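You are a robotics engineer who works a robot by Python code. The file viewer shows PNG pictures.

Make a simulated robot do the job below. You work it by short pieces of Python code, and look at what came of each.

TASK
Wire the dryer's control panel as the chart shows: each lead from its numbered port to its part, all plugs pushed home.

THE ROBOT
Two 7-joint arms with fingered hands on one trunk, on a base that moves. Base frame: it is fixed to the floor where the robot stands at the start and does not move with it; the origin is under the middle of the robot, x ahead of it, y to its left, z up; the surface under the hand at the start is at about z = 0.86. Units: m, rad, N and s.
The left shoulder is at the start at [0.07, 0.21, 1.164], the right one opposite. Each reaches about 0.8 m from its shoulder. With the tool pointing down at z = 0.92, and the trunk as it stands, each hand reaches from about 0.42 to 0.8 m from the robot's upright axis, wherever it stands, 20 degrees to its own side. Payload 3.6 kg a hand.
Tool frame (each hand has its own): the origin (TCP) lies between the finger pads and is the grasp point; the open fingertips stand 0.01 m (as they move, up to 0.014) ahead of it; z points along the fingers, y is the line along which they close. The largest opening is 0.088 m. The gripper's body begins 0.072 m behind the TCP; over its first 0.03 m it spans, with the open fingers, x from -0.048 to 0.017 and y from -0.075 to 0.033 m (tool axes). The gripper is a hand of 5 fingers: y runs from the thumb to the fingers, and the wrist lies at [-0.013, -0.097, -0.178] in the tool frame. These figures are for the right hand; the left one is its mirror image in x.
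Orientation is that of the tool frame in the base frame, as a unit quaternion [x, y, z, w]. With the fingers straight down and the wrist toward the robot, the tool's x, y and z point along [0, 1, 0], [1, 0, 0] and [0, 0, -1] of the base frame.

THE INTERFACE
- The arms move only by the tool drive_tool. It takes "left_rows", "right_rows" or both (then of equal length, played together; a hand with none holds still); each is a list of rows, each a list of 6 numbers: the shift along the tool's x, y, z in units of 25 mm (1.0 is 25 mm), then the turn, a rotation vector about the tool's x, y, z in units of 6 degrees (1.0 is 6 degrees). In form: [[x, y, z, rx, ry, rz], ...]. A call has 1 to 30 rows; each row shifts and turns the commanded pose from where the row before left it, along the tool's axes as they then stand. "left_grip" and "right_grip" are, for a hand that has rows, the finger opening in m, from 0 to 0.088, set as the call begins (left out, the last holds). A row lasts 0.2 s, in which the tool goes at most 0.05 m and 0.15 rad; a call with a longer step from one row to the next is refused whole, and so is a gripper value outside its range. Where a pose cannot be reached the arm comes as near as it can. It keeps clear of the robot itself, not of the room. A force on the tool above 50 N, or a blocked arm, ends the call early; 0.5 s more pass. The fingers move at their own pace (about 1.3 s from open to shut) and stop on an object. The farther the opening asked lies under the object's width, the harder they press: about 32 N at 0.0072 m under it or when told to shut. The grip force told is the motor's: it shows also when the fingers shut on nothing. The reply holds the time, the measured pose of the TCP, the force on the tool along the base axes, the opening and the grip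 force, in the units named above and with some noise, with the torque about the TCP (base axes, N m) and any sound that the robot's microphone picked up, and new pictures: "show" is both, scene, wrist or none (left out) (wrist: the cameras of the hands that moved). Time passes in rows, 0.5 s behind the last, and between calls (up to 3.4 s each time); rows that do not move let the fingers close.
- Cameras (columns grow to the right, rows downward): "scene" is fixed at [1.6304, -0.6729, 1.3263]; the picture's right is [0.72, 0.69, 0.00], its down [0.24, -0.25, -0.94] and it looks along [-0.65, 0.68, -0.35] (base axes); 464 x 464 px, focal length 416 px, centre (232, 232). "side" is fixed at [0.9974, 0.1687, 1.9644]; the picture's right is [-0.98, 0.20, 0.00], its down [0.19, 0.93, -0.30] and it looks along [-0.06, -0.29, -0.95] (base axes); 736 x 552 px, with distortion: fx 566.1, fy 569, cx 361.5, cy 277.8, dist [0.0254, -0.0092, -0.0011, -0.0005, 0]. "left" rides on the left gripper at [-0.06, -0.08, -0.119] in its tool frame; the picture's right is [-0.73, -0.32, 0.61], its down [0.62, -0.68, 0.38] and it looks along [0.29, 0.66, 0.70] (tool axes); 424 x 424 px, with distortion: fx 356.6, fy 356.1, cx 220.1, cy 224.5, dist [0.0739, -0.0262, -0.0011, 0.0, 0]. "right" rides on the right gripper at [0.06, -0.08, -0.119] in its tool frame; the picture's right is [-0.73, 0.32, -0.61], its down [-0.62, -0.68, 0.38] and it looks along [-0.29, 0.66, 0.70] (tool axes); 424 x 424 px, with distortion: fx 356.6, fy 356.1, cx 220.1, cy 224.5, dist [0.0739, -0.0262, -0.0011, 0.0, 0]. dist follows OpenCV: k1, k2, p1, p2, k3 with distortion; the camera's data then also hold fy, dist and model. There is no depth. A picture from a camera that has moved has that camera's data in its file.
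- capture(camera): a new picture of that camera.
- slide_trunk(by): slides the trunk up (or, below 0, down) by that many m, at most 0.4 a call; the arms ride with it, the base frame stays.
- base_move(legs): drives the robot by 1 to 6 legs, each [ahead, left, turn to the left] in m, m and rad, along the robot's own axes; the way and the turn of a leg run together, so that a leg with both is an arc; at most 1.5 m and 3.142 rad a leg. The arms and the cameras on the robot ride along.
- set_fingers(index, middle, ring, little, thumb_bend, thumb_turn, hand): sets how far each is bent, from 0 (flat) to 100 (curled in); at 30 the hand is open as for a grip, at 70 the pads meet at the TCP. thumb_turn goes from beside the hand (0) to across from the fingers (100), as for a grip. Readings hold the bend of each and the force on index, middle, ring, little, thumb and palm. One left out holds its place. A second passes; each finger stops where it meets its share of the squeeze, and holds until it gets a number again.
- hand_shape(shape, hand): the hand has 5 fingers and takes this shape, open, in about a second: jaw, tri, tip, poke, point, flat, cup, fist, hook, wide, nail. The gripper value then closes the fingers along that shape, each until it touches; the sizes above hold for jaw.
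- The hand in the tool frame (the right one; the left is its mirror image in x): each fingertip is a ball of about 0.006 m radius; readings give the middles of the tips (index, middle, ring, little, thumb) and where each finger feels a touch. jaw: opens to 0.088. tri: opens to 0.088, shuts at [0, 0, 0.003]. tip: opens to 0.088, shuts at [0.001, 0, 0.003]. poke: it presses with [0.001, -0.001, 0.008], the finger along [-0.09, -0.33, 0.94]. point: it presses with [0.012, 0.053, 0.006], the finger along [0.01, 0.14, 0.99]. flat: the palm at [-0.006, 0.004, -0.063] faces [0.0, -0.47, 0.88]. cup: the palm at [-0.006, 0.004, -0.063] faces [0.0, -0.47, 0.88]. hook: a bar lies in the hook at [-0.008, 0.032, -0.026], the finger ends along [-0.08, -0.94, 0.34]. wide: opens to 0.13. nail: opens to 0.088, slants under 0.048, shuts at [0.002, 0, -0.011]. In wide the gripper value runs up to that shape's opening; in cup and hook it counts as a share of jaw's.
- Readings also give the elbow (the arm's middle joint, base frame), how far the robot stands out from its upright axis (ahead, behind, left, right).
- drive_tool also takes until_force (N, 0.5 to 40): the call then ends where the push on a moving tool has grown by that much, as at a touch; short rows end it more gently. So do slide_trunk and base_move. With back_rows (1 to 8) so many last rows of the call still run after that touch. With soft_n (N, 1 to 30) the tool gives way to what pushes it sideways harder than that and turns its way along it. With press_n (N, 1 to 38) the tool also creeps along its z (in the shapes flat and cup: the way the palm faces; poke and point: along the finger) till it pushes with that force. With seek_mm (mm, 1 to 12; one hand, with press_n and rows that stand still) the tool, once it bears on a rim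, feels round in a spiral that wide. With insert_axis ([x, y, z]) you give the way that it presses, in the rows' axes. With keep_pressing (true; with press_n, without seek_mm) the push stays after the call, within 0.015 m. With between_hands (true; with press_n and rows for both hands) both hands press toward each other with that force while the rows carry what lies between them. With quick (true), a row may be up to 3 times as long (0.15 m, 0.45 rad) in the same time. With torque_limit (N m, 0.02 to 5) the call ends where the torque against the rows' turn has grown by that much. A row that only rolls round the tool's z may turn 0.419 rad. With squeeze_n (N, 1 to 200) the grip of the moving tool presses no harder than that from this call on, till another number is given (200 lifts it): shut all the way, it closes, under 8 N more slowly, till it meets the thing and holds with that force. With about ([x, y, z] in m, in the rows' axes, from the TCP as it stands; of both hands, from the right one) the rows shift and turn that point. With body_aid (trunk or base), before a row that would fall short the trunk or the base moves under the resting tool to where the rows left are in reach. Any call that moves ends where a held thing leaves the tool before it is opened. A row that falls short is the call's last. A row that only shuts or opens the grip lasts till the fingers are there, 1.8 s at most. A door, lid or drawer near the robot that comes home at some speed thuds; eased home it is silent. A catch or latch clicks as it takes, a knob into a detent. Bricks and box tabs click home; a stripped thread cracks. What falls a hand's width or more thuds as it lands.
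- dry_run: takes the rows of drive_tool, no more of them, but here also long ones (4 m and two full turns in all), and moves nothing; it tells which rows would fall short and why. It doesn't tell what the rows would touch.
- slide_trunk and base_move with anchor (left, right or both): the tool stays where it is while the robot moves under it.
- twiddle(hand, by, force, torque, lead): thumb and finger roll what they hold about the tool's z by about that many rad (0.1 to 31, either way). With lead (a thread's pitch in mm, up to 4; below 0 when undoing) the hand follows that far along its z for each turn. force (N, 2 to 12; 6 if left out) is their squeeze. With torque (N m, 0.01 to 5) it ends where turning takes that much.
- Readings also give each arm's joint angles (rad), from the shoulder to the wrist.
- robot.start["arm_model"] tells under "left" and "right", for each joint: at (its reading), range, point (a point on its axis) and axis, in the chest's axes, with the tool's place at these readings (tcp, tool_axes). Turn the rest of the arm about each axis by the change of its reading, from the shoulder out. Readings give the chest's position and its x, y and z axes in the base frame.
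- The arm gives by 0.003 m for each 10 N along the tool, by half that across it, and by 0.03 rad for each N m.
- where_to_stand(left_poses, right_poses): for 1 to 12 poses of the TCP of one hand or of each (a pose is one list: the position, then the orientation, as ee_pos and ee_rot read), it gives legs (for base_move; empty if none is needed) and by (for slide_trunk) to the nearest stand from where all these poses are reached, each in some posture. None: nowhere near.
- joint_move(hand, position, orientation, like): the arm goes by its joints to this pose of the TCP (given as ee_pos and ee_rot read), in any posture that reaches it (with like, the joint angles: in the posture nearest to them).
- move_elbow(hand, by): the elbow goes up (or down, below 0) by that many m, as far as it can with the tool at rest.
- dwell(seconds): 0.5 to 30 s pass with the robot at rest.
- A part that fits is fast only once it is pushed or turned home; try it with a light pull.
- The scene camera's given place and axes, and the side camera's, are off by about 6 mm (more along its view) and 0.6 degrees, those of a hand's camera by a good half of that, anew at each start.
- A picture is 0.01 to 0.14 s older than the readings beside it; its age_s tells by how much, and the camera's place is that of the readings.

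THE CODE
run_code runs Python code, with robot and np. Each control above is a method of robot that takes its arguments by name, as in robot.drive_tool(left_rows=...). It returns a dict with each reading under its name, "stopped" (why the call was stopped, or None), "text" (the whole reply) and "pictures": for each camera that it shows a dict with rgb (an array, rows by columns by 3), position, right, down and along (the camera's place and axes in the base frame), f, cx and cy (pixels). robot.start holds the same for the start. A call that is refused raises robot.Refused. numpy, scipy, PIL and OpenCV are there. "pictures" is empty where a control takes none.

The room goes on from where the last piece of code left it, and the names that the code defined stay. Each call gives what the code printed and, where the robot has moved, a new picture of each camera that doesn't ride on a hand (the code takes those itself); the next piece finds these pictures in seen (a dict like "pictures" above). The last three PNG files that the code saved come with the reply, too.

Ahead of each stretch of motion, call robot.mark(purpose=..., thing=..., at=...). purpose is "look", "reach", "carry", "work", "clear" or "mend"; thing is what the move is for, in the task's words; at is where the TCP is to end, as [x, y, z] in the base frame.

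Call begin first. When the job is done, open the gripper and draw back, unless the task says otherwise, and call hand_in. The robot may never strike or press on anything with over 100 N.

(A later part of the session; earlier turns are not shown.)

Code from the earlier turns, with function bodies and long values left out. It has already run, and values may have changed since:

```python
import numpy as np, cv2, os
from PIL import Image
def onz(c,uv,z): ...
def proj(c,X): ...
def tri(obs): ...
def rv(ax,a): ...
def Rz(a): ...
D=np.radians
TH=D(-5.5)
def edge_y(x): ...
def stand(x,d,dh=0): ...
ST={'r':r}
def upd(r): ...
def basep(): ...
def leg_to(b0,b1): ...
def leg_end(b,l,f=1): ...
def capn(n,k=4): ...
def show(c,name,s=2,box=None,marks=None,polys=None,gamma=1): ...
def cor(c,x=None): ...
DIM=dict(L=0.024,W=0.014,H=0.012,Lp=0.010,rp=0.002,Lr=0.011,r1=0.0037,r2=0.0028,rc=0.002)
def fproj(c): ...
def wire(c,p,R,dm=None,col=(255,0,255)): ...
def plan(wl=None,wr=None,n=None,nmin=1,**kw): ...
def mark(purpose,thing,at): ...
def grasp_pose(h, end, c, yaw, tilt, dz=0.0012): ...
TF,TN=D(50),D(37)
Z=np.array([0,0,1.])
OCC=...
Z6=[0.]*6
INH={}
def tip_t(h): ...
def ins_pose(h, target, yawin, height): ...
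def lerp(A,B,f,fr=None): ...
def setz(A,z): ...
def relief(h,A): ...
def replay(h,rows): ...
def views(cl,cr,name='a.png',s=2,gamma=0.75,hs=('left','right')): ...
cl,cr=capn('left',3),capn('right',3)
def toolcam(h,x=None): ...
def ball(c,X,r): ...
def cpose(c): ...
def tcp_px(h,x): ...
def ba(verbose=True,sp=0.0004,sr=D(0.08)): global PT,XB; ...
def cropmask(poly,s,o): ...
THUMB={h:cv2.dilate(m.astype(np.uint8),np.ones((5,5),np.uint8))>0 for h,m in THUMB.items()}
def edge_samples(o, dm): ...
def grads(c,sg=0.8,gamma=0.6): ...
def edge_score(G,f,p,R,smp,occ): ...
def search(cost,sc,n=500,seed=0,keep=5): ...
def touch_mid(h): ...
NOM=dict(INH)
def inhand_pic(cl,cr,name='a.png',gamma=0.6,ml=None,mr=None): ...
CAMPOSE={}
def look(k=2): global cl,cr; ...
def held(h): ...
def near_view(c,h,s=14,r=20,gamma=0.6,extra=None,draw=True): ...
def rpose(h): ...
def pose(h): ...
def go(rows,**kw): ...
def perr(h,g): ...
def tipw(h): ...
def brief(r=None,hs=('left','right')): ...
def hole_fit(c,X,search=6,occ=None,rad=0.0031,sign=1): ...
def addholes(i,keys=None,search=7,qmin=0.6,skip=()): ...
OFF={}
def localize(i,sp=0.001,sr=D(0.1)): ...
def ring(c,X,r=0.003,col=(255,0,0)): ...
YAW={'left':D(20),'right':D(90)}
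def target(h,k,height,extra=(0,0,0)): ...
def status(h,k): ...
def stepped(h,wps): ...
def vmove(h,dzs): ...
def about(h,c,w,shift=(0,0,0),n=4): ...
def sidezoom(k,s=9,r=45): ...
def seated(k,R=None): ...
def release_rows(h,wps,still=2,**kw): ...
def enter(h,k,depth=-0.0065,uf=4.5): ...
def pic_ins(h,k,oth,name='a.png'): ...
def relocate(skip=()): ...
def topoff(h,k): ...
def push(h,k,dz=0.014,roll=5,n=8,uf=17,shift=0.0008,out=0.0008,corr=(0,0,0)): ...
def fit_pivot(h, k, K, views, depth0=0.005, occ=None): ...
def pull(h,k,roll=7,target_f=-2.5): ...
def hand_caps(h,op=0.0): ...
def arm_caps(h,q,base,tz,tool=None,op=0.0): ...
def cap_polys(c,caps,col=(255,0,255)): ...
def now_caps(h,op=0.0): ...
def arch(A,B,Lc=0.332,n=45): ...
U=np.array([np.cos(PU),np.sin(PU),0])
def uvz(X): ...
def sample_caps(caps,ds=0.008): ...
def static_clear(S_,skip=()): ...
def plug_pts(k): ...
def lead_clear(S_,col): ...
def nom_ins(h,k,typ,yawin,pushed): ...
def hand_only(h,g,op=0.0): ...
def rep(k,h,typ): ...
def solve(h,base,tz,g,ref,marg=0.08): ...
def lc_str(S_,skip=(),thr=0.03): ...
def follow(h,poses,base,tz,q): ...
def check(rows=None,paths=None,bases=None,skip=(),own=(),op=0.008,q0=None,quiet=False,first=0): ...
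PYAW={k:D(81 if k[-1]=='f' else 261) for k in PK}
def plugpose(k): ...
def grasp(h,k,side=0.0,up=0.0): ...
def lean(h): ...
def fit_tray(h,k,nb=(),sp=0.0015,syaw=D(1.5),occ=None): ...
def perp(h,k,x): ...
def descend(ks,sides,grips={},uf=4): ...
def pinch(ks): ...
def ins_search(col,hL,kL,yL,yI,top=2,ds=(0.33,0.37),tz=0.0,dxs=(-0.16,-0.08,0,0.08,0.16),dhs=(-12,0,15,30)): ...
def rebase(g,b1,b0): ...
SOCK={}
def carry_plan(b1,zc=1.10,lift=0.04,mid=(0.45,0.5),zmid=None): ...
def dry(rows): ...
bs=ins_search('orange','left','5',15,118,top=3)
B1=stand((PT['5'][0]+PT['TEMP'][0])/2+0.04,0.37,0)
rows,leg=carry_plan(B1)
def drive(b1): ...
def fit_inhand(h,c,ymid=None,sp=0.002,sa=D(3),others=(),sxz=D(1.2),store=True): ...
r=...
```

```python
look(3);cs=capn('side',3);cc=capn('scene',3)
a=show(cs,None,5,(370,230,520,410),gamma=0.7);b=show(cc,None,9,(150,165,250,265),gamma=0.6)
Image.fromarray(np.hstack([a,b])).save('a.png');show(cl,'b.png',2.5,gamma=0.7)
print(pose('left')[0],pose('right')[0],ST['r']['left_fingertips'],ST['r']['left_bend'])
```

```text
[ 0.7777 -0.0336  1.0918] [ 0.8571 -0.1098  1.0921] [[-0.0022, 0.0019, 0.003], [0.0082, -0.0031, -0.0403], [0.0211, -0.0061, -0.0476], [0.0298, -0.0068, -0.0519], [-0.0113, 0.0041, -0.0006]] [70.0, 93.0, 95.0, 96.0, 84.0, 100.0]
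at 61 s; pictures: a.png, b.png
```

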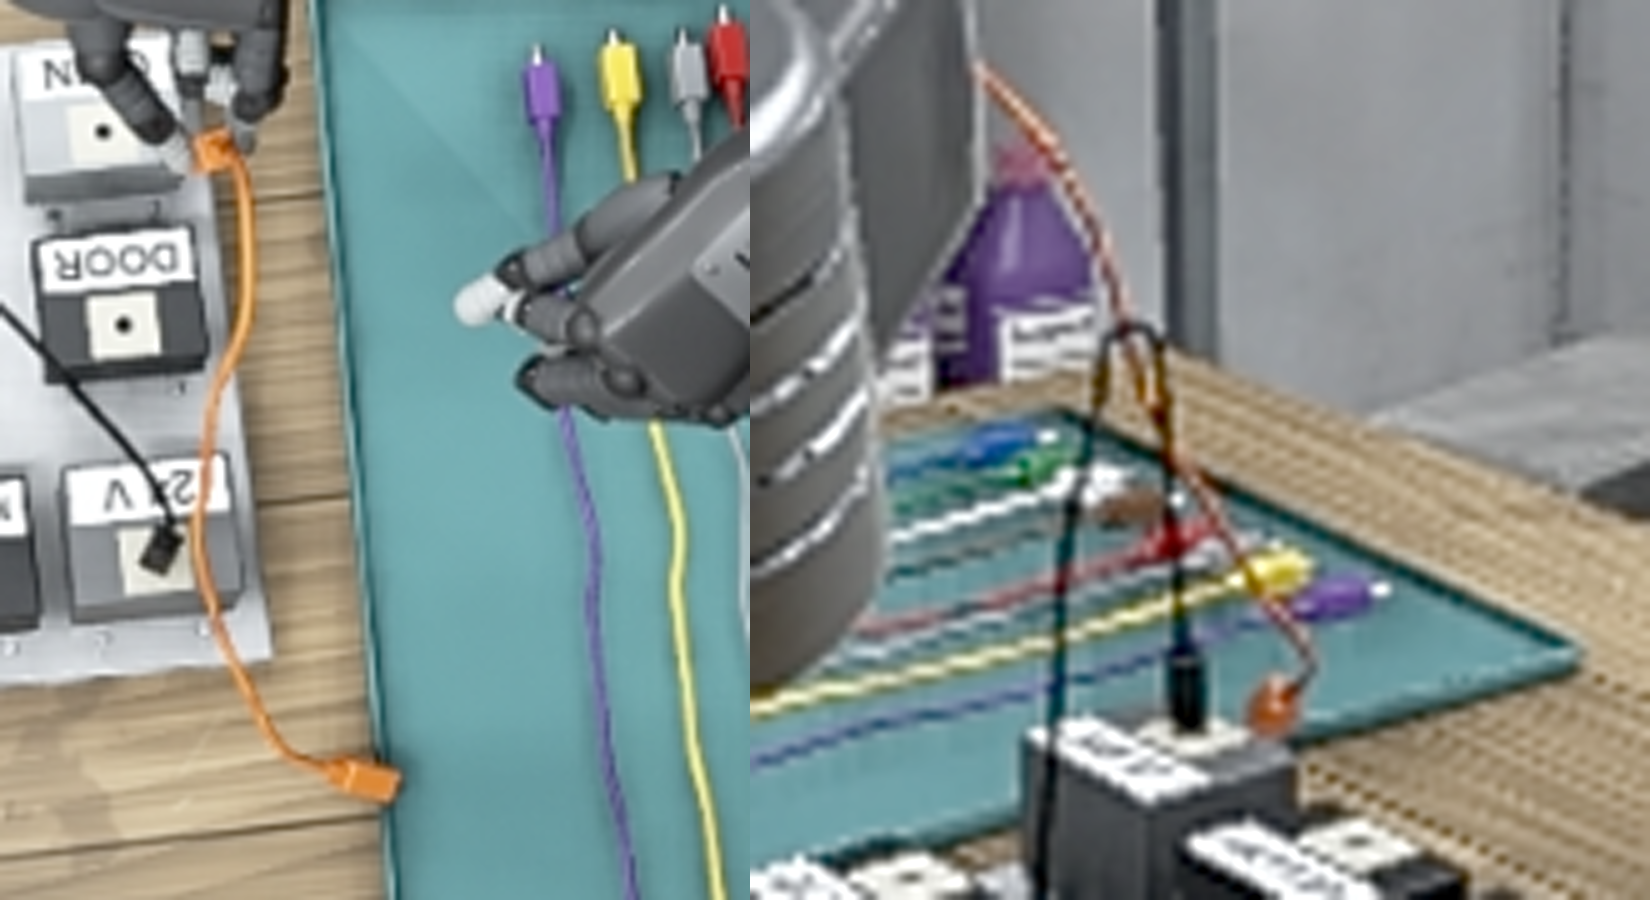

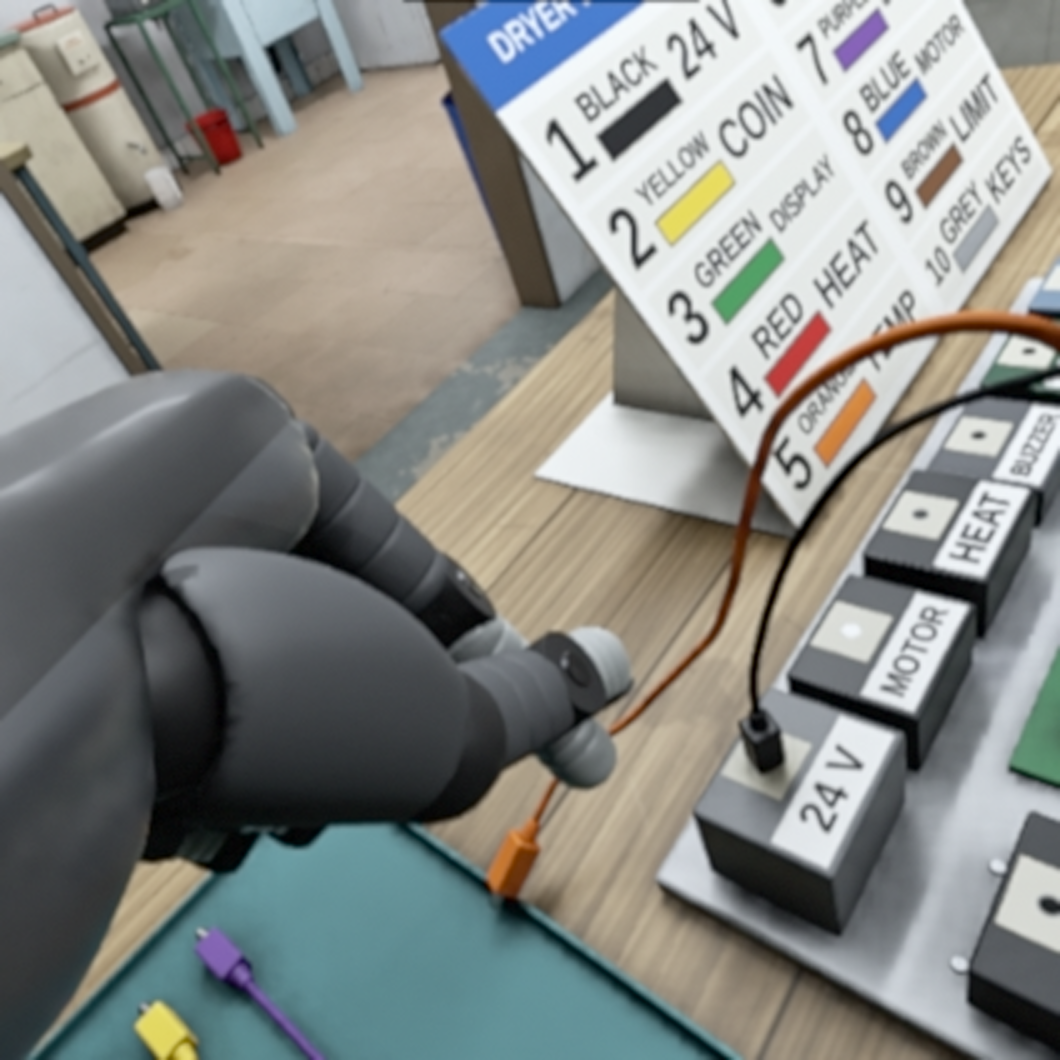

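```python
INH.pop('left');OFF.update(left=np.zeros(3),right=np.zeros(3))
A,B=pose('left'),pose('right');gN=grasp('right','orangen');gF=grasp('left','orangef')
e_r=(np.array([0.735,-0.25,0.908]),gN[1]);e_l=(np.array([0.705,0.11,0.985]),gF[1])
wr=[(np.array([0.835,-0.085,1.145]),lerp(B,gN,0,0.12)[1]),(np.array([0.79,-0.055,1.15]),lerp(B,gN,0,0.3)[1]),(np.array([0.765,-0.12,1.06]),lerp(B,gN,0,0.65)[1]),e_r]
wl=[(np.array([0.69,0.0,1.10]),lerp(A,gF,0,0.25)[1]),(np.array([0.68,0.08,1.06]),lerp(A,gF,0,0.6)[1]),e_l]
rows=plan(wl,wr,n=28);check(rows,op=0.005);dry(rows)
```

```text
left: ik 0 static 112 table/index@27
right: ik 0 static 35 table/thumb@27 
hands 77@8
dry 28 rows: every row is in reach
at 61 s; pictures: scene, side
```

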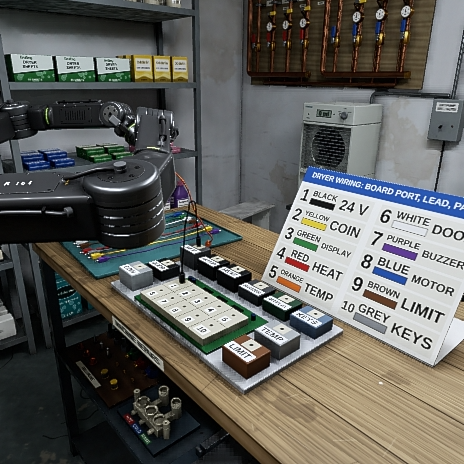

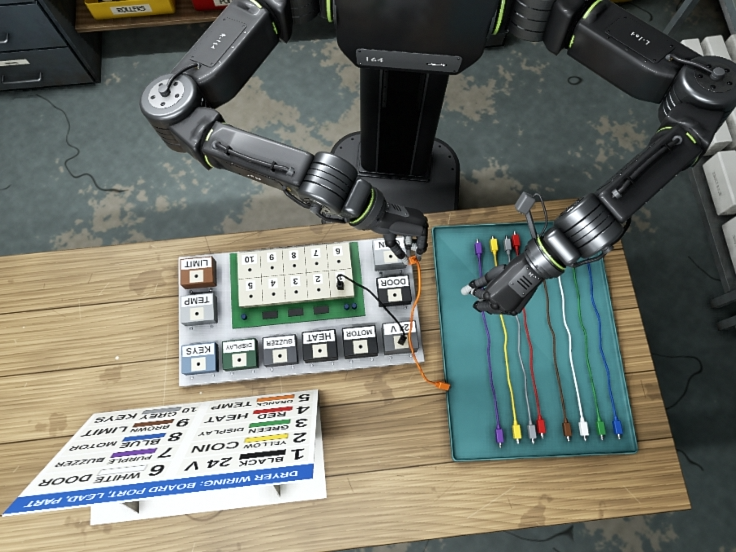

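```python
mark('mend','orange lead',e_r[0])
r=go(rows,left_grip=0.022);brief();print(r['left_fingertips'][0],r['left_fingertips'][4])
```

```text
t 67.5 stopped: None | base [ 0.735 -0.618  1.272] 0.004
  left F [-0.2, 0.0, 0.0] T [-0.01, -0.01, -0.01] open 0.0221 grip 0.1 ff [0.0, 0.1, 0.0, 0.0, 0.1, 0.1] q [ 1.45  0.92 -1.57  1.44  1.75 -0.45 -1.38]
  right F [0.9, 0.6, 0.3] T [-0.01, 0.01, -0.02] open 0.0061 grip 13.8 ff [13.6, 0.0, 0.0, 0.0, 13.5, 0.0] q [ 1.36  0.18 -1.68  1.44  2.26 -1.09 -0.51]
   > right_touch: [[0.0014, 0.0045, 0.0028], -, -, -, [0.0008, -0.0071, 0.0021]]
[-0.0004, 0.0177, 0.0024] [-0.0008, -0.0171, 0.0032]
at 67 s; pictures: scene, side
```

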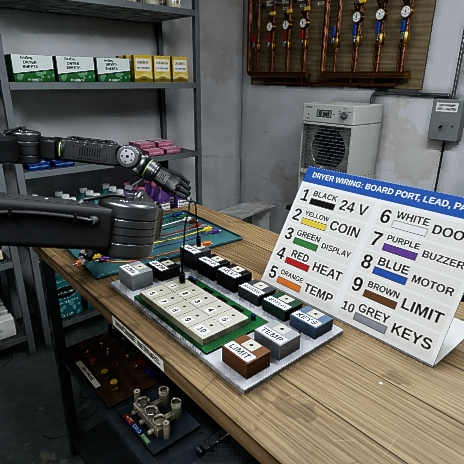

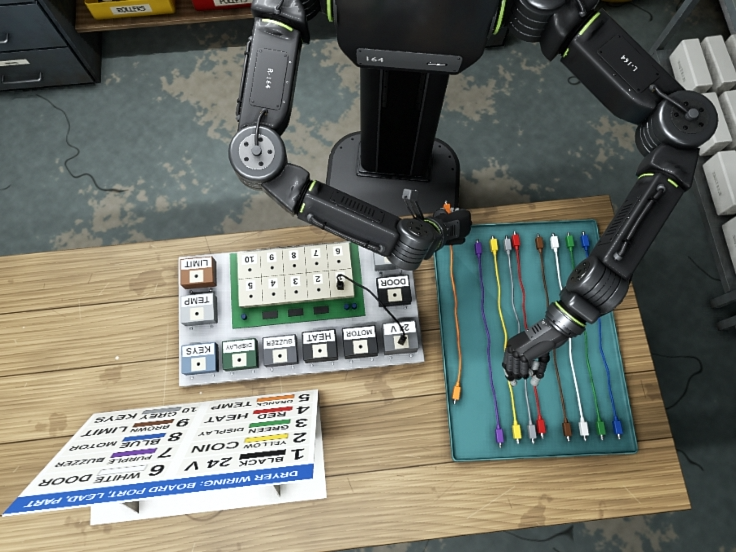

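```python
look(3);cs=capn('side',3);cc=capn('scene',3)
a=show(cs,None,5,(400,300,540,460),gamma=0.7);b=show(cl,None,2,gamma=0.7)[24:824]
Image.fromarray(np.hstack([a,b])).save('a.png')
```

```text
at 67 s; pictures: a.png
```

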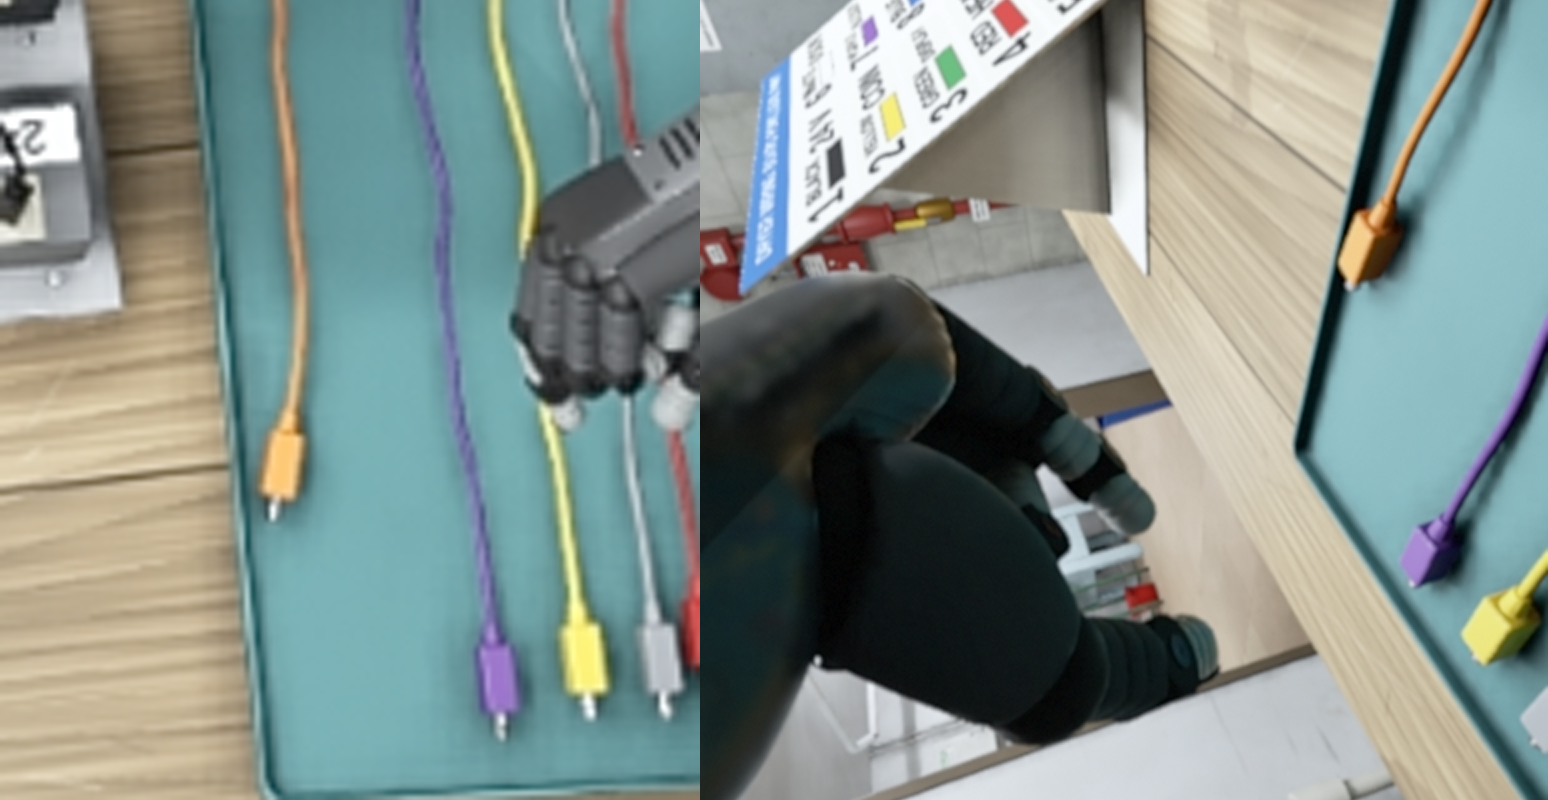

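```python
def fit_world(views,p0,yaw0,sxy=0.003,syaw=D(6),free_roll=False):
    R0=Rz(yaw0);ex=[(grads(k),fproj(k),edge_samples(R0.T@(k['position']-p0),DIM),o) for k,o in views]
    sc=np.array([sxy,sxy,syaw,0.0005]+([D(10),D(5)] if free_roll else []))
    def P_(x): return p0+np.r_[x[:2],x[3]],Rz(yaw0+x[2])@(rv([1,0,0],x[4])@rv([0,1,0],x[5]) if free_roll else np.eye(3))
    x,fv=search(lambda x:-sum(edge_score(G,f,*P_(x),s,o) for G,f,s,o in ex)+3*((x/sc)**2).sum(),sc,n=1500,keep=5)
    p,R=P_(x);print('plug',np.round(p,4),'yaw',round(np.degrees(yaw0+x[2]),1),'roll/pitch',np.round(np.degrees(x[4:]),1),'score',round(-fv));return p,R,yaw0+x[2]
ks,kl=cor(cs),cor(cl)
X,e=tri([(ks,(400+283/5,300+465/5)),(kl,((1372-700)/2,(245+24)/2))]);print(X,e)
p,R,yw=fit_world([(ks,None),(kl,None)],np.r_[X[:2],0.8692],D(70),free_roll=True)
rim=onz(ks,[(400+222/5,300+300/5),(400+243/5,300+520/5)],0.872);print(rim)
dv=rim[1]-rim[0];nrm=np.array([dv[1],-dv[0],0]);nrm/=np.linalg.norm(nrm);print('plug middle to rim top mm',(rim[0]-p)@nrm*1000)
a=show(ks,None,14,(432,370,482,420),polys=wire(ks,p,R)+[(proj(ks,rim),(255,0,0))]);b=show(kl,None,10,(300,95,370,165),polys=wire(kl,p,R)+[(proj(kl,rim),(255,0,0))],gamma=0.7)
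Image.fromarray(np.hstack([a,b])).save('a.png')
```

```text
[0.8016 0.0988 0.8698] [array([-0.1, -0.2]), array([0.1, 0.6])]
plug [0.8032 0.099  0.8703] yaw 67.9 roll/pitch [1.4 2.3] score 1058
[[0.8091 0.0346 0.872 ]
 [0.8215 0.1159 0.872 ]]
plug middle to rim top mm 15.597652070283358
at 67 s; pictures: a.png
```

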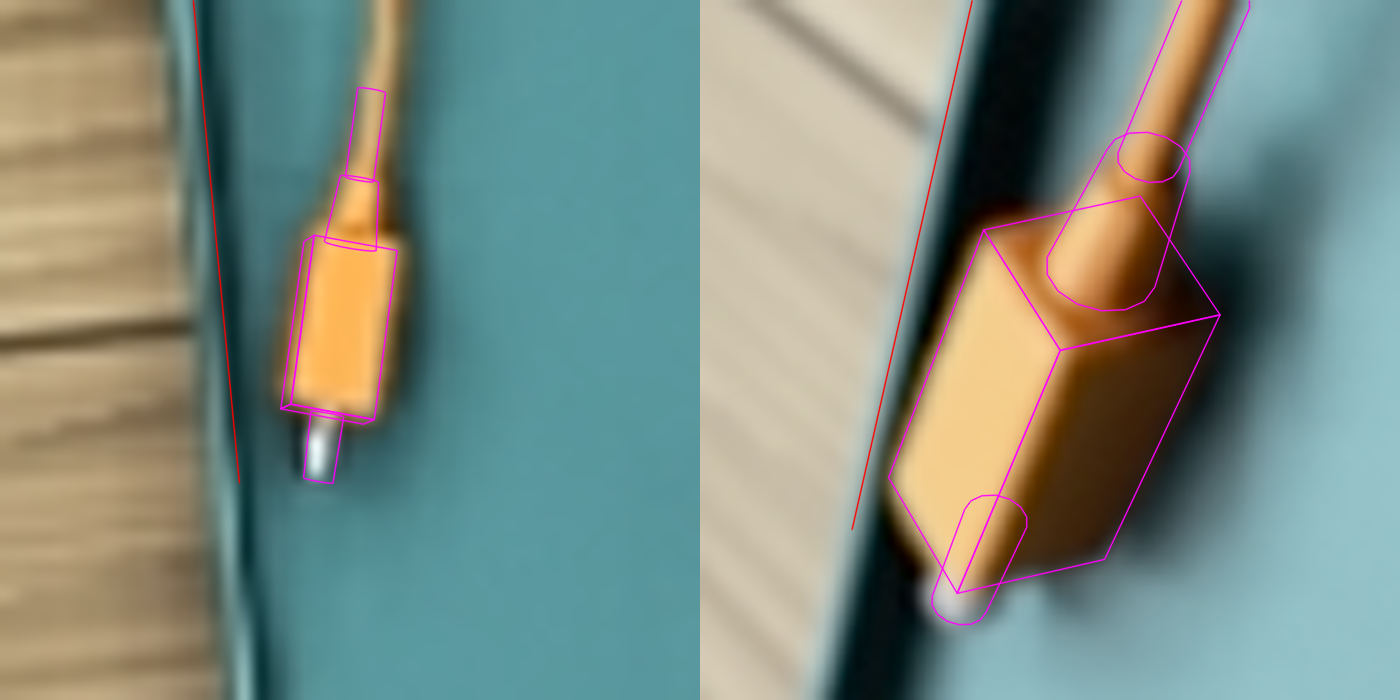

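```python
PTX={}
def setplug(k,p,yaw): PT[k]=np.r_[p[:2],0.8692];PYAW[k]=yaw;PTX[k]=PT[k].copy()
setplug('orangef',p,D(69))
def grasp(h,k,side=0.0,up=0.0):
    e=k[-1];p,R=grasp_pose(h,e,np.r_[PT[k][:2],0.8692],PYAW[k],TF if e=='f' else TN,dz=0.0010 if e=='f' else 0.0022)
    y=R[:,1]*np.sign(R[:,1]@U);return p+y*side+Z*up,R
g=grasp('left','orangef',-0.001,0.02)
A=pose('left');rows=plan([setz(lerp(A,g,0.8,0.9),0.93),g]);check(rows);dry(rows)
mark('mend','orange lead',g[0]);r=go(rows,left_grip=0.016);brief(hs=['left']);perr('left',g)
a,xa=fit_tray('left','orangef');perp('left','orangef',xa);Image.fromarray(a).save('a.png')
```

```text
left: ik 0 static 19 table/index@4 
hands 150@4
dry 5 rows: every row is in reach
t 69.0 stopped: None | base [ 0.735 -0.616  1.272] 0.004
  left F [-0.1, -0.7, 0.2] T [0.0, 0.01, 0.0] open 0.0157 grip 0.0 ff [0.1, 0.0, 0.0, 0.0, 0.0, 0.1] q [ 1.21  0.65 -1.44  1.19  1.95 -0.45 -1.83]
   > right_touch: [[0.0006, 0.0049, 0.0026], -, -, -, [0.0011, -0.0067, 0.0021]]
left err mm [ 1.1 -1.1 -0.8] deg [-0.21  0.03  0.28] read-cam [ 0.5  1.1 -1.2] elbow [0.4707, -0.2058, 1.0788]
left orangef seen at mm [0.5 0.  1.2] yaw 3.2 score 306
left offset [0.5 0.  1.2]
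at 69 s; pictures: scene, side, a.png
```

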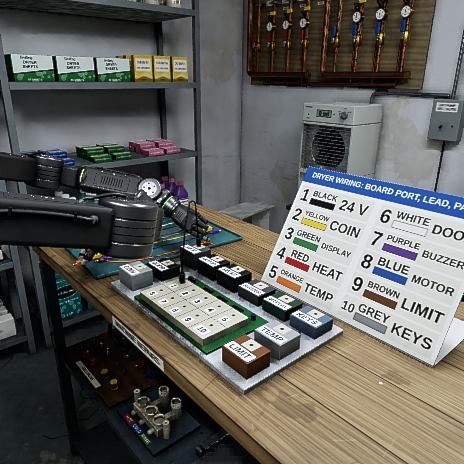

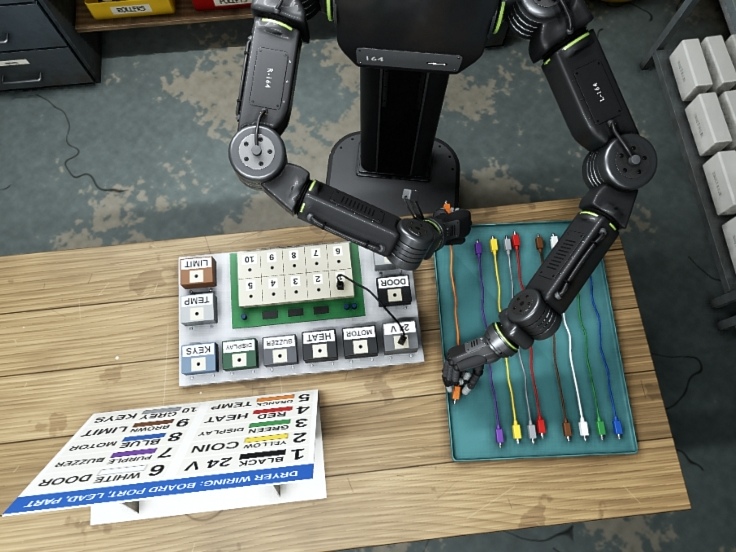

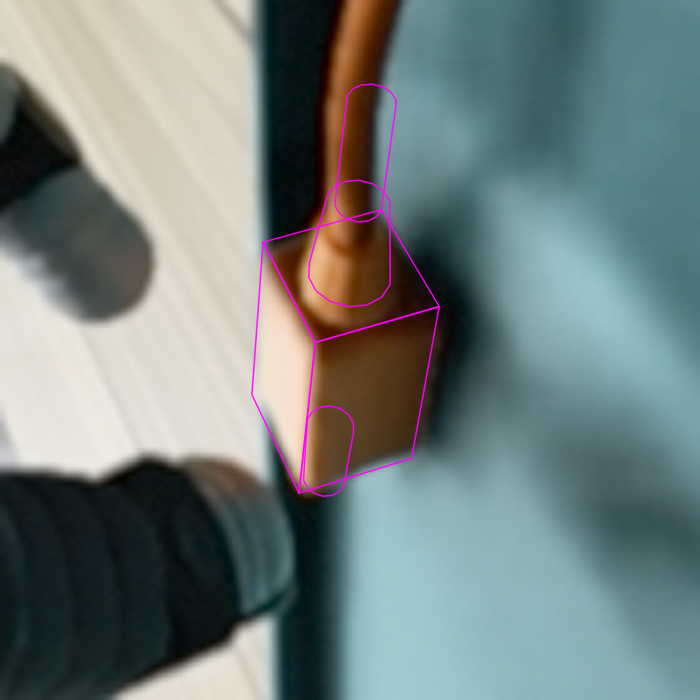

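```python
def gp(h,k,s,u): p,R=grasp(h,k,s/1000,u/1000);return p-OFF[h]*np.array([1,1,0.5]),R
wps=[gp('left','orangef',s,u) for s,u in((-1,14),(-1,9),(-3,7.5),(-5,6.5),(-8,5),(-11,3.5),(-14,2),(-17,0.8))]
mark('mend','orange lead',wps[-1][0])
r=go(stepped('left',wps),until_force=4);brief(hs=['left']);perr('left',wps[-1]);look(2)
cs=capn('side',3);ks,kl=cor(cs),cor(cl)
yv=grasp('left','orangef')[1][:,1]
p,R,yw=fit_world([(ks,None),(kl,OCC['left'])],PT['orangef']-yv*0.015,D(72),free_roll=True)
a=show(ks,None,14,(435,370,485,420),polys=wire(ks,p,R));b=show(kl,None,7,(190,240,290,340),polys=wire(kl,p,R),gamma=0.55);c_=show(kl,None,7,(190,240,290,340),gamma=0.55)
Image.fromarray(np.hstack([a,b,c_])).save('a.png');print('in tool',pose('left')[1].T@(p-pose('left')[0])*1000)
```

```text
t 71.1 stopped: None | base [ 0.735 -0.616  1.272] 0.004
  left F [-0.3, 0.3, -0.4] T [0.04, 0.01, 0.02] open 0.0157 grip 0.0 ff [0.0, 0.0, 0.0, 0.1, 0.0, 0.0] q [ 1.14  0.64 -1.34  1.12  2.01 -0.5  -1.98]
   > right_touch: [[0.0012, 0.0049, 0.0026], -, -, -, [0.0011, -0.0069, 0.0015]]
left err mm [-0.8  0.4  0. ] deg [-0.19  0.09 -0.4 ] read-cam [-0.1  0.8  1.5] elbow [0.4725, -0.2113, 1.0615]
plug [0.7879 0.1009 0.8699] yaw 65.4 roll/pitch [6.3 7.6] score 722
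in tool [-2.1303  2.423   3.8148]
at 71 s; pictures: scene, side
```

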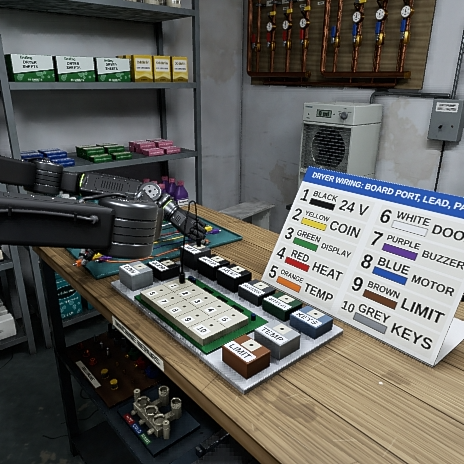

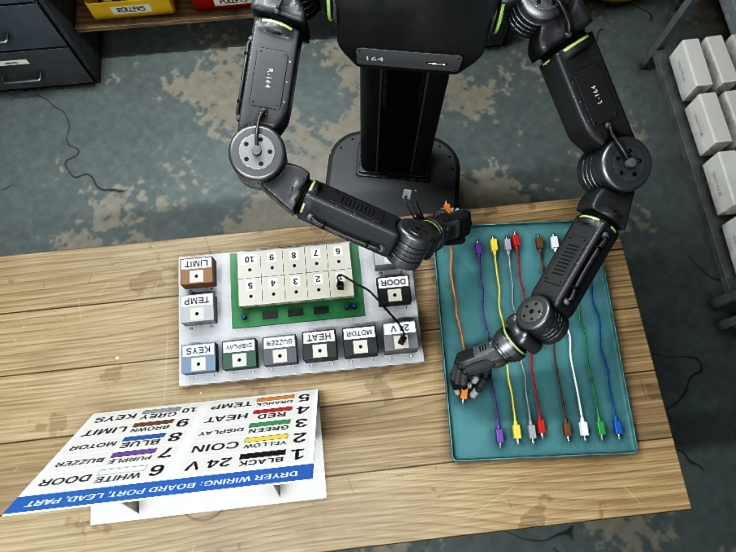

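```python
a=show(ks,None,12,(435,370,485,420),polys=wire(ks,p,R));b=show(kl,None,6,(190,240,290,340),polys=wire(kl,p,R),gamma=0.55);c_=show(kl,None,6,(190,240,290,340),gamma=0.55)
Image.fromarray(np.hstack([a,b,c_])).save('a.png');print(pose('left')[0],rpose('left')[0])
```

```text
[0.7851 0.1004 0.874 ] [0.785  0.1012 0.8755]
at 71 s; pictures: a.png
```

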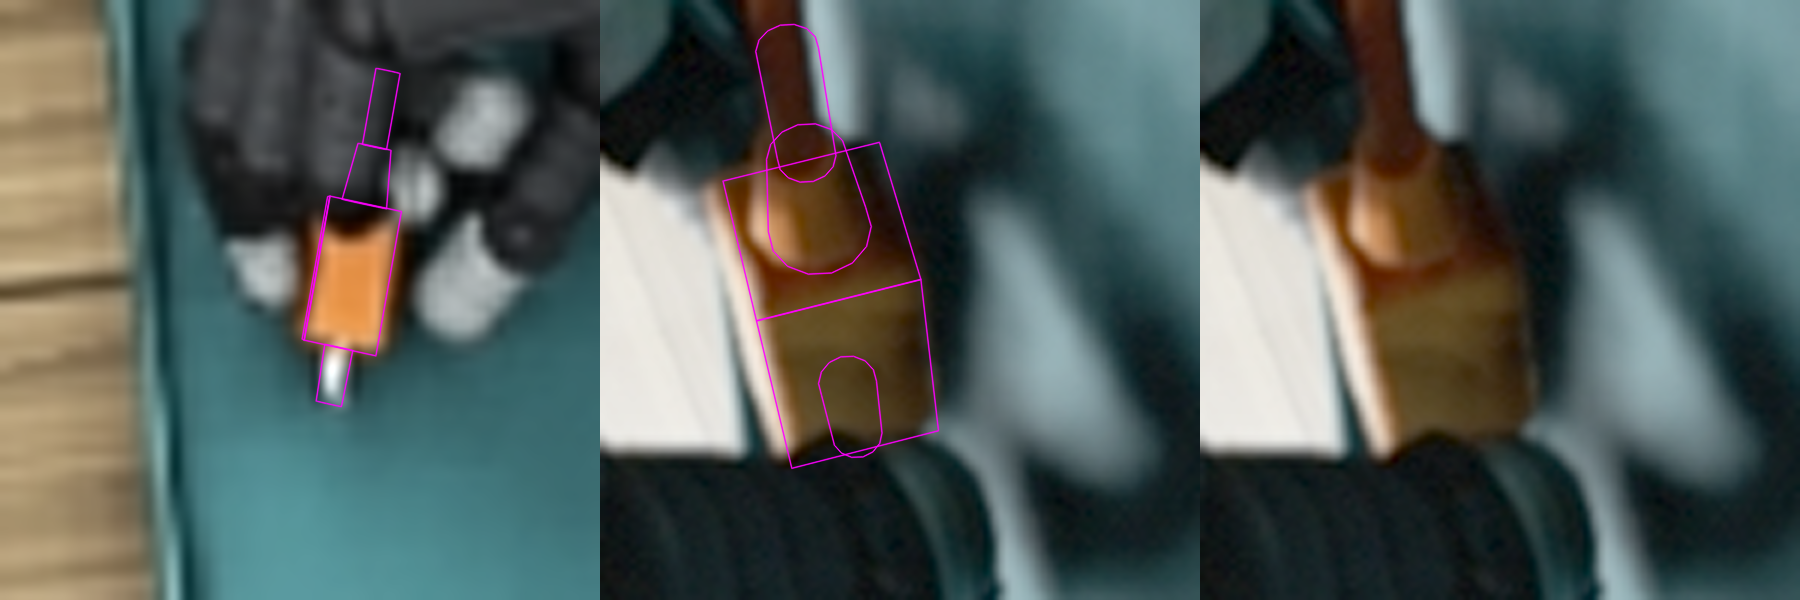

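```python
A=pose('left');yv=A[1][:,1];av=np.array([np.cos(D(69)),np.sin(D(69)),0])
wps=[(A[0]+(yv*0.0018-av*0.0022)*min(1,f*2)-Z*0.003*f,A[1]) for f in(0.25,0.5,0.75,1)]
mark('mend','orange lead',wps[-1][0])
r=go(stepped('left',wps),until_force=2.5);brief(hs=['left']);print(pose('left')[0])
r=go({'left_rows':[Z6]},left_grip=0.0,squeeze_n=14);brief(hs=['left'])
def grip_report(h):
    t=ST['r'].get(h+'_touch');R=pose(h)[1];dn=R.T@-Z
    if t and t[0] and t[4]:
        i_,t_=np.array(t[0]),np.array(t[4]);print(h,'contacts: index lower than thumb by',round((i_-t_)@dn*1000,1),'mm; heights over mat',np.round((pose(h)[0][2]-0.8637-np.array([i_@dn,t_@dn]))*1000,1))
grip_report('left');look(2)
a=np.array([0.641,0,0.7675]);NOM['left']=(np.array([0.0,0.0,0.0055]),np.c_[a,[0,1,0],np.cross(a,[0,1,0])])
fit_inhand('left',cl,sa=D(5));fit_inhand('right',cr,sp=0.0025);inhand_pic(cl,cr,gamma=0.5)
```

```text
t 72.7 stopped: stopped in row 4 (left hand): the force on the tool changed by as much as was asked; the commanded pose now lies on the row's line, as far along as the tool got | base [ 0.735 -0.616  1.272] 0.004
  left F [-0.4, 0.0, 0.9] T [0.04, 0.0, -0.03] open 0.0161 grip 0.1 ff [0.5, 0.1, 0.0, 0.0, 0.8, 0.0] q [ 1.13  0.65 -1.35  1.13  2.   -0.49 -1.96]
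   > left_touch: [[-0.0024, 0.0152, 0.0101], -, -, -, [-0.0023, -0.0183, 0.0104]]
   > right_touch: [[0.0004, 0.0043, 0.0032], -, -, -, [0.0003, -0.0073, 0.0028]]
   > stopped in row 4 (left hand): the force on the tool changed by as much as was asked; the commanded pose now lies on the row's line, as far along as the tool got
[0.7865 0.0987 0.8722]
t 73.6 stopped: None | base [ 0.735 -0.616  1.272] 0.004
  left F [0.7, -0.5, 3.0] T [-0.01, -0.03, 0.01] open 0.0088 grip 11.9 ff [9.3, 0.1, 0.0, 0.0, 7.2, 0.0] q [ 1.13  0.64 -1.35  1.13  2.   -0.5  -1.97]
   > left_mean force: [-0.15, -0.09, 2.19]
   > left_touch: [[-0.0007, 0.0064, 0.0053], -, -, -, [-0.0001, -0.0061, 0.0011]]
   > right_mean force: [-0.41, 0.64, -0.41]
   > right_touch: [[0.001, 0.005, 0.0025], -, -, -, [0.001, -0.0067, 0.0014]]
left contacts: index lower than thumb by 3.2 mm; heights over mat [4.8 8. ]
left dx mm [ 0.2  0.2 -0.7] rot [ 0.3 -8.6  0.5] score 273 mid [-0.2  0.4  4.7] tip [10.2  0.4 21.9] tilt 31.3
right dx mm [-0.6 -0.2  0.8] rot [ 0.2  1.5 -0.3] score 346 mid [ 1.4 -1.1  7.6] tip [17.7 -1.2 19.4] tilt 54.2
at 74 s; pictures: scene, side, a.png
```

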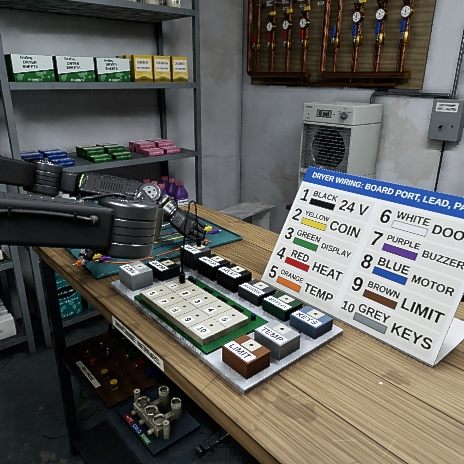

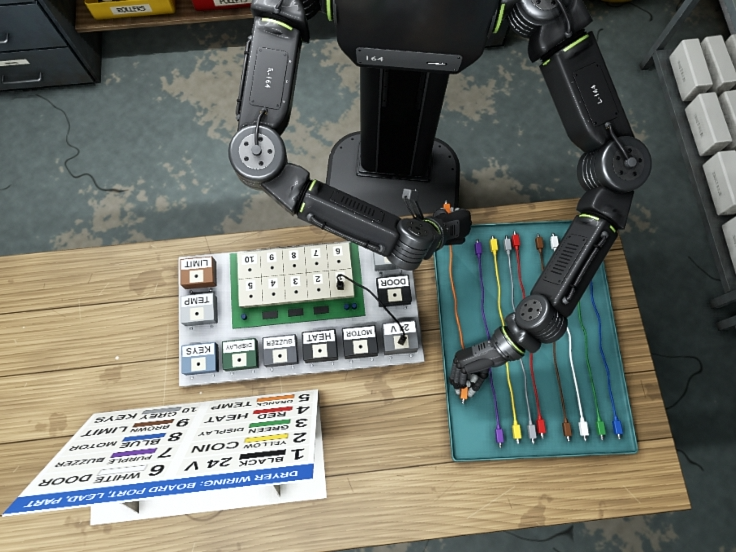

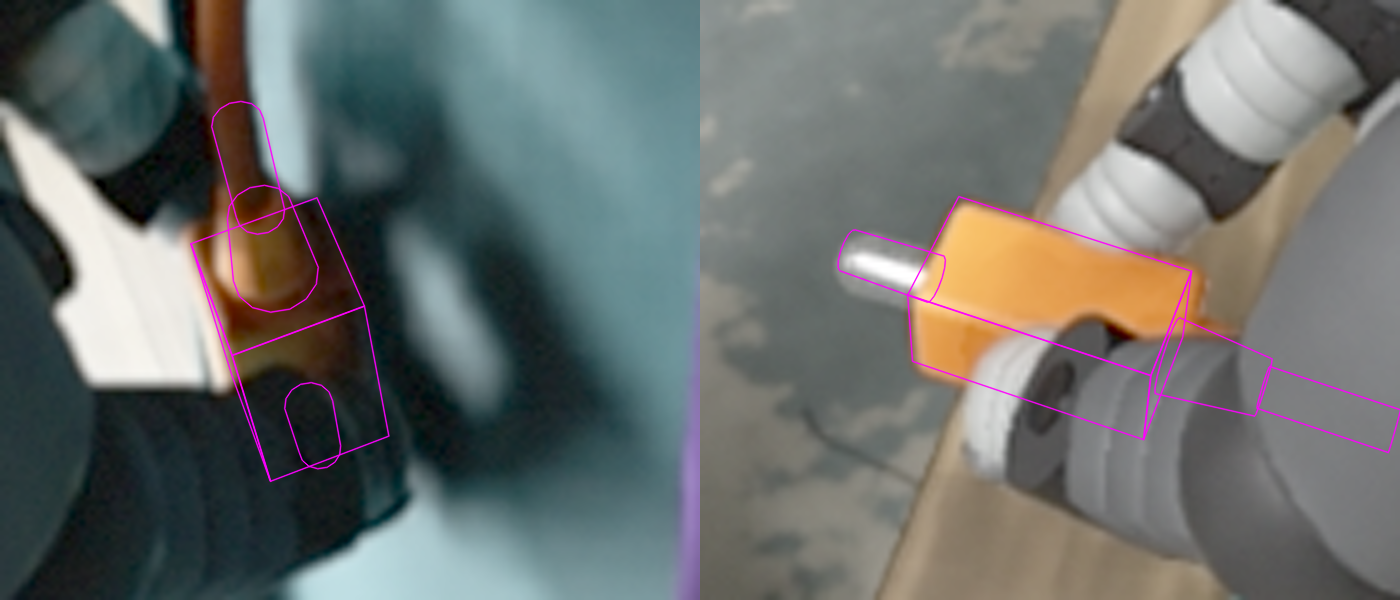

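```python
NOM['left']=INH['left']
rows,leg=carry_plan(B1)
def part(rows,a,b=None): return {k:v[a:b] for k,v in rows.items()}
mark('carry','orange lead',ins_pose('right',PT['TEMP'],YAW['right'],0.008)[0])
r=go(part(rows,0,4));brief();grip_report('left');grip_report('right');look(2)
fit_inhand('left',cl,sa=D(4));fit_inhand('right',cr,sp=0.0025);inhand_pic(cl,cr,gamma=0.5)
```

```text
-- lift
left: ik 0 static 59 table/thumb@2
right: ik 0 static 80 COIN/thumb@2 
hands 73@17
cord [0.319 0.291 0.253 0.218 0.185 0.149 0.116 0.097 0.098 0.106]
-- drive [ 0.017 -0.48   0.203] least edge distance 0.338
left: ik 0 static 179 24V/index@2
right: ik 0 static 177 24V/thumb@0 
hands 74@9
-- down
left: ik 0 static 26 plate/thumb@11
right: ik 0 static 26 LIMIT/index@11 
hands 74@0
dry 22 rows: every row is in reach
t 75.0 stopped: None | base [ 0.735 -0.617  1.272] 0.004
  left F [0.1, 0.4, -0.3] T [0.03, -0.01, -0.01] open 0.0093 grip 6.5 ff [6.7, 0.1, 0.0, 0.0, 6.7, 0.0] q [ 1.4   0.78 -1.57  1.41  1.83 -0.46 -1.28]
  right F [0.1, -0.5, 0.4] T [-0.02, -0.02, 0.02] open 0.0058 grip 14.9 ff [13.9, 0.0, 0.0, 0.1, 14.0, 0.1] q [ 1.52  0.27 -1.62  1.57  2.22 -1.09 -0.5 ]
   > left_touch: [[-0.002, 0.0076, 0.0022], -, -, -, [-0.0011, -0.0055, 0.0023]]
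   > right_touch: [[0.001, 0.0056, 0.0031], -, -, -, [0.0018, -0.0076, 0.0015]]
left contacts: index lower than thumb by -1.0 mm; heights over mat [86.6 85.5]
right contacts: index lower than thumb by 1.3 mm; heights over mat [111.7 113. ]
left dx mm [-1.2  0.2 -0.9] rot [-0.3 -0.2 -0.3] score 393 mid [-1.4  1.2  3.8] tip [ 9.   1.3 21. ] tilt 31.0
right dx mm [-0.9 -0.2  0.3] rot [-0.9  2.8  0.1] score 266 mid [ 1.2 -1.1  7.1] tip [17.7 -0.9 18.5] tilt 55.4
at 75 s; pictures: scene, side, a.png
```

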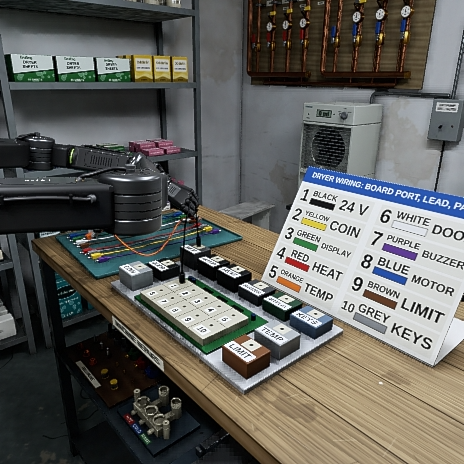

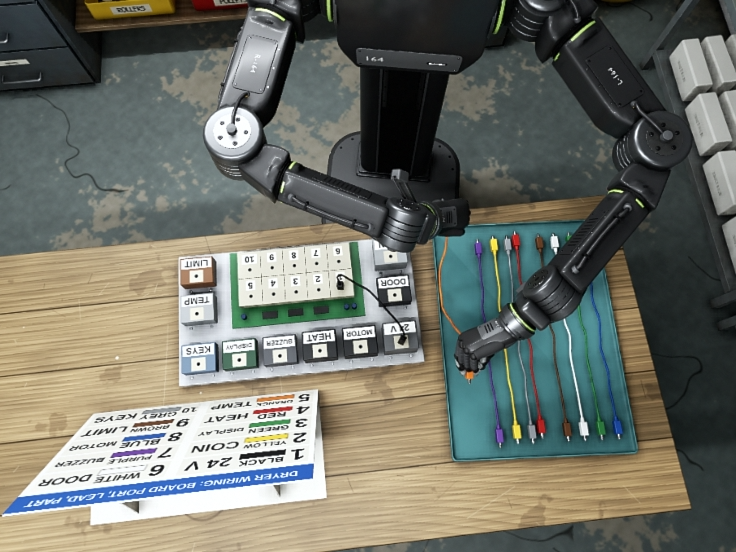

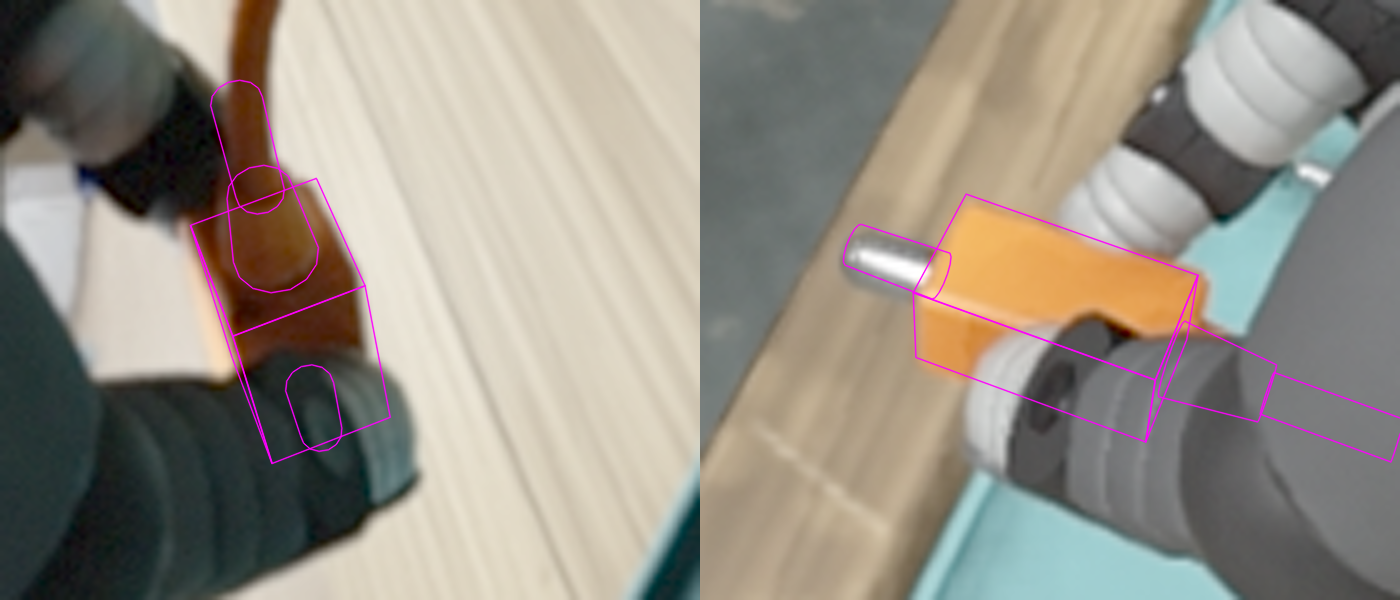

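```python
def carry_plan(b1,zc=1.10,prof=((0.01,0.03,0.14),(0.13,0.45,0.55),(0.55,0.88,0.9)),quiet=False):
    b0=basep()[0];W={};HI={}
    for h in('left','right'):
        g=ins_pose(h,PT[SOCK[h]],YAW[h],0.008);HI[h]=setz(g,zc);t=rebase(HI[h],b1,b0);A=pose(h)
        W[h]=[setz(lerp(A,t,a,b),A[0][2]+(zc-A[0][2])*c) for a,b,c in prof]+[t]
    rows=plan(W['left'],W['right'],v=0.03);print('-- lift');q=check(rows,op=0,first=2)
    PL,PR=replay('left',rows),replay('right',rows)
    print('cord',np.round([np.linalg.norm(relief('left',a)-relief('right',b)) for a,b in zip(PL,PR)],3)[::2])
    print('angle',np.round([np.degrees(np.arcsin(-(a[1]@INH['left'][1][:,0])[2].clip(-1,1))) for a in PL])[::2])
    leg=leg_to(b0,b1);bs=[leg_end(b0,leg,f) for f in np.linspace(0,1,12)]
    print('-- drive',np.round(leg,3),'least edge distance',round(min((edge_y(b[0])-b[1])*np.cos(TH) for b in bs),3));q=check(paths={h:[rebase(W[h][-1],b0,b) for b in bs] for h in W},bases=bs,op=0,q0=q)
    print('-- down');check(paths={h:[lerp(HI[h],ins_pose(h,PT[SOCK[h]],YAW[h],-0.01),f) for f in np.linspace(0,1,12)] for h in W},bases=[b1]*12,op=0,q0=q,own=tuple(SOCK.values())+('board',))
    dry(plan(*[W[h]+[rebase(ins_pose(h,PT[SOCK[h]],YAW[h],-0.01),b1,b0)] for h in('left','right')],v=0.045,w=0.14));return rows,leg
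rows,leg=carry_plan(B1,prof=((0.03,0.45,0.45),(0.5,0.88,0.9)))
r=go(rows,squeeze_n=200,left_grip=0.0);brief()
if r['stopped'] is None and min(r['left_grip_force'],r['right_grip_force'])>5:
    r=drive(B1);OFF.update(left=np.zeros(3),right=np.zeros(3))
    fit_inhand('left',cl,sa=D(4));fit_inhand('right',cr,sp=0.0025)
inhand_pic(cl,cr)
```

```text
-- lift
left: ik 0 static 97 24V/index@2
right: ik 0 static 99 COIN/thumb@2 
hands 74@16
cord [0.266 0.264 0.263 0.253 0.218 0.178 0.135 0.099 0.106]
angle [20. 29. 39. 49. 59. 70. 80. 87. 90.]
-- drive [ 0.018 -0.48   0.202] least edge distance 0.339
left: ik 0 static 179 24V/index@2
right: ik 0 static 177 24V/thumb@0 
hands 74@5
-- down
left: ik 0 static 24 plate/thumb@11
right: ik 0 static 24 LIMIT/index@11 
hands 74@0
dry 19 rows: every row is in reach
t 80.0 stopped: None | base [ 0.734 -0.617  1.272] 0.005
  left F [0.2, 0.3, 0.3] T [0.01, -0.05, -0.02] open 0.0097 grip 14.7 ff [13.2, 0.0, 0.1, 0.0, 13.4, 0.1] q [ 1.97  0.96 -1.82  1.9   1.76 -0.76  0.84]
  right F [-0.1, 0.3, 0.2] T [-0.01, 0.0, -0.02] open 0.0057 grip 14.4 ff [13.6, 0.0, 0.1, 0.0, 13.6, 0.0] q [ 1.62  0.74 -1.5   1.87  1.76 -0.58 -1.33]
   > left_touch: [[-0.0022, 0.006, 0.0033], -, -, -, [-0.0017, -0.0054, 0.0023]]
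   > right_touch: [[0.001, 0.005, 0.0028], -, -, -, [0.0001, -0.0067, 0.0023]]
t 83.6 stopped: None | base [ 1.211 -0.696  1.475] 0.005
  left F [-0.4, -0.8, 0.7] T [0.01, -0.03, 0.02] open 0.0093 grip 14.3 ff [12.8, 0.1, 0.1, 0.0, 12.8, 0.0] q [ 1.97  0.96 -1.82  1.9   1.77 -0.76  0.84]
  right F [-0.5, 1.1, -0.1] T [0.0, -0.03, 0.03] open 0.0058 grip 14.3 ff [14.1, 0.1, 0.0, 0.0, 14.1, 0.0] q [ 1.62  0.74 -1.5   1.87  1.76 -0.58 -1.33]
   > left_touch: [[-0.0035, 0.0062, 0.0038], -, -, -, [-0.0023, -0.0065, 0.0017]]
   > right_touch: [[0.0005, 0.0048, 0.0028], -, -, -, [0.0012, -0.0071, 0.0019]]
left dx mm [-0.8  0.5 -0.8] rot [ 0.2 -0.7 -0.4] score 276 mid [-1.   0.3  3.9] tip [ 9.2  0.3 21.2] tilt 30.5
right dx mm [-1.2 -0.1  0.1] rot [ 0.3  0.3 -0.3] score 322 mid [ 0.8 -1.3  6.9] tip [16.8 -1.4 19. ] tilt 53.0
at 84 s; pictures: scene, side, a.png
```

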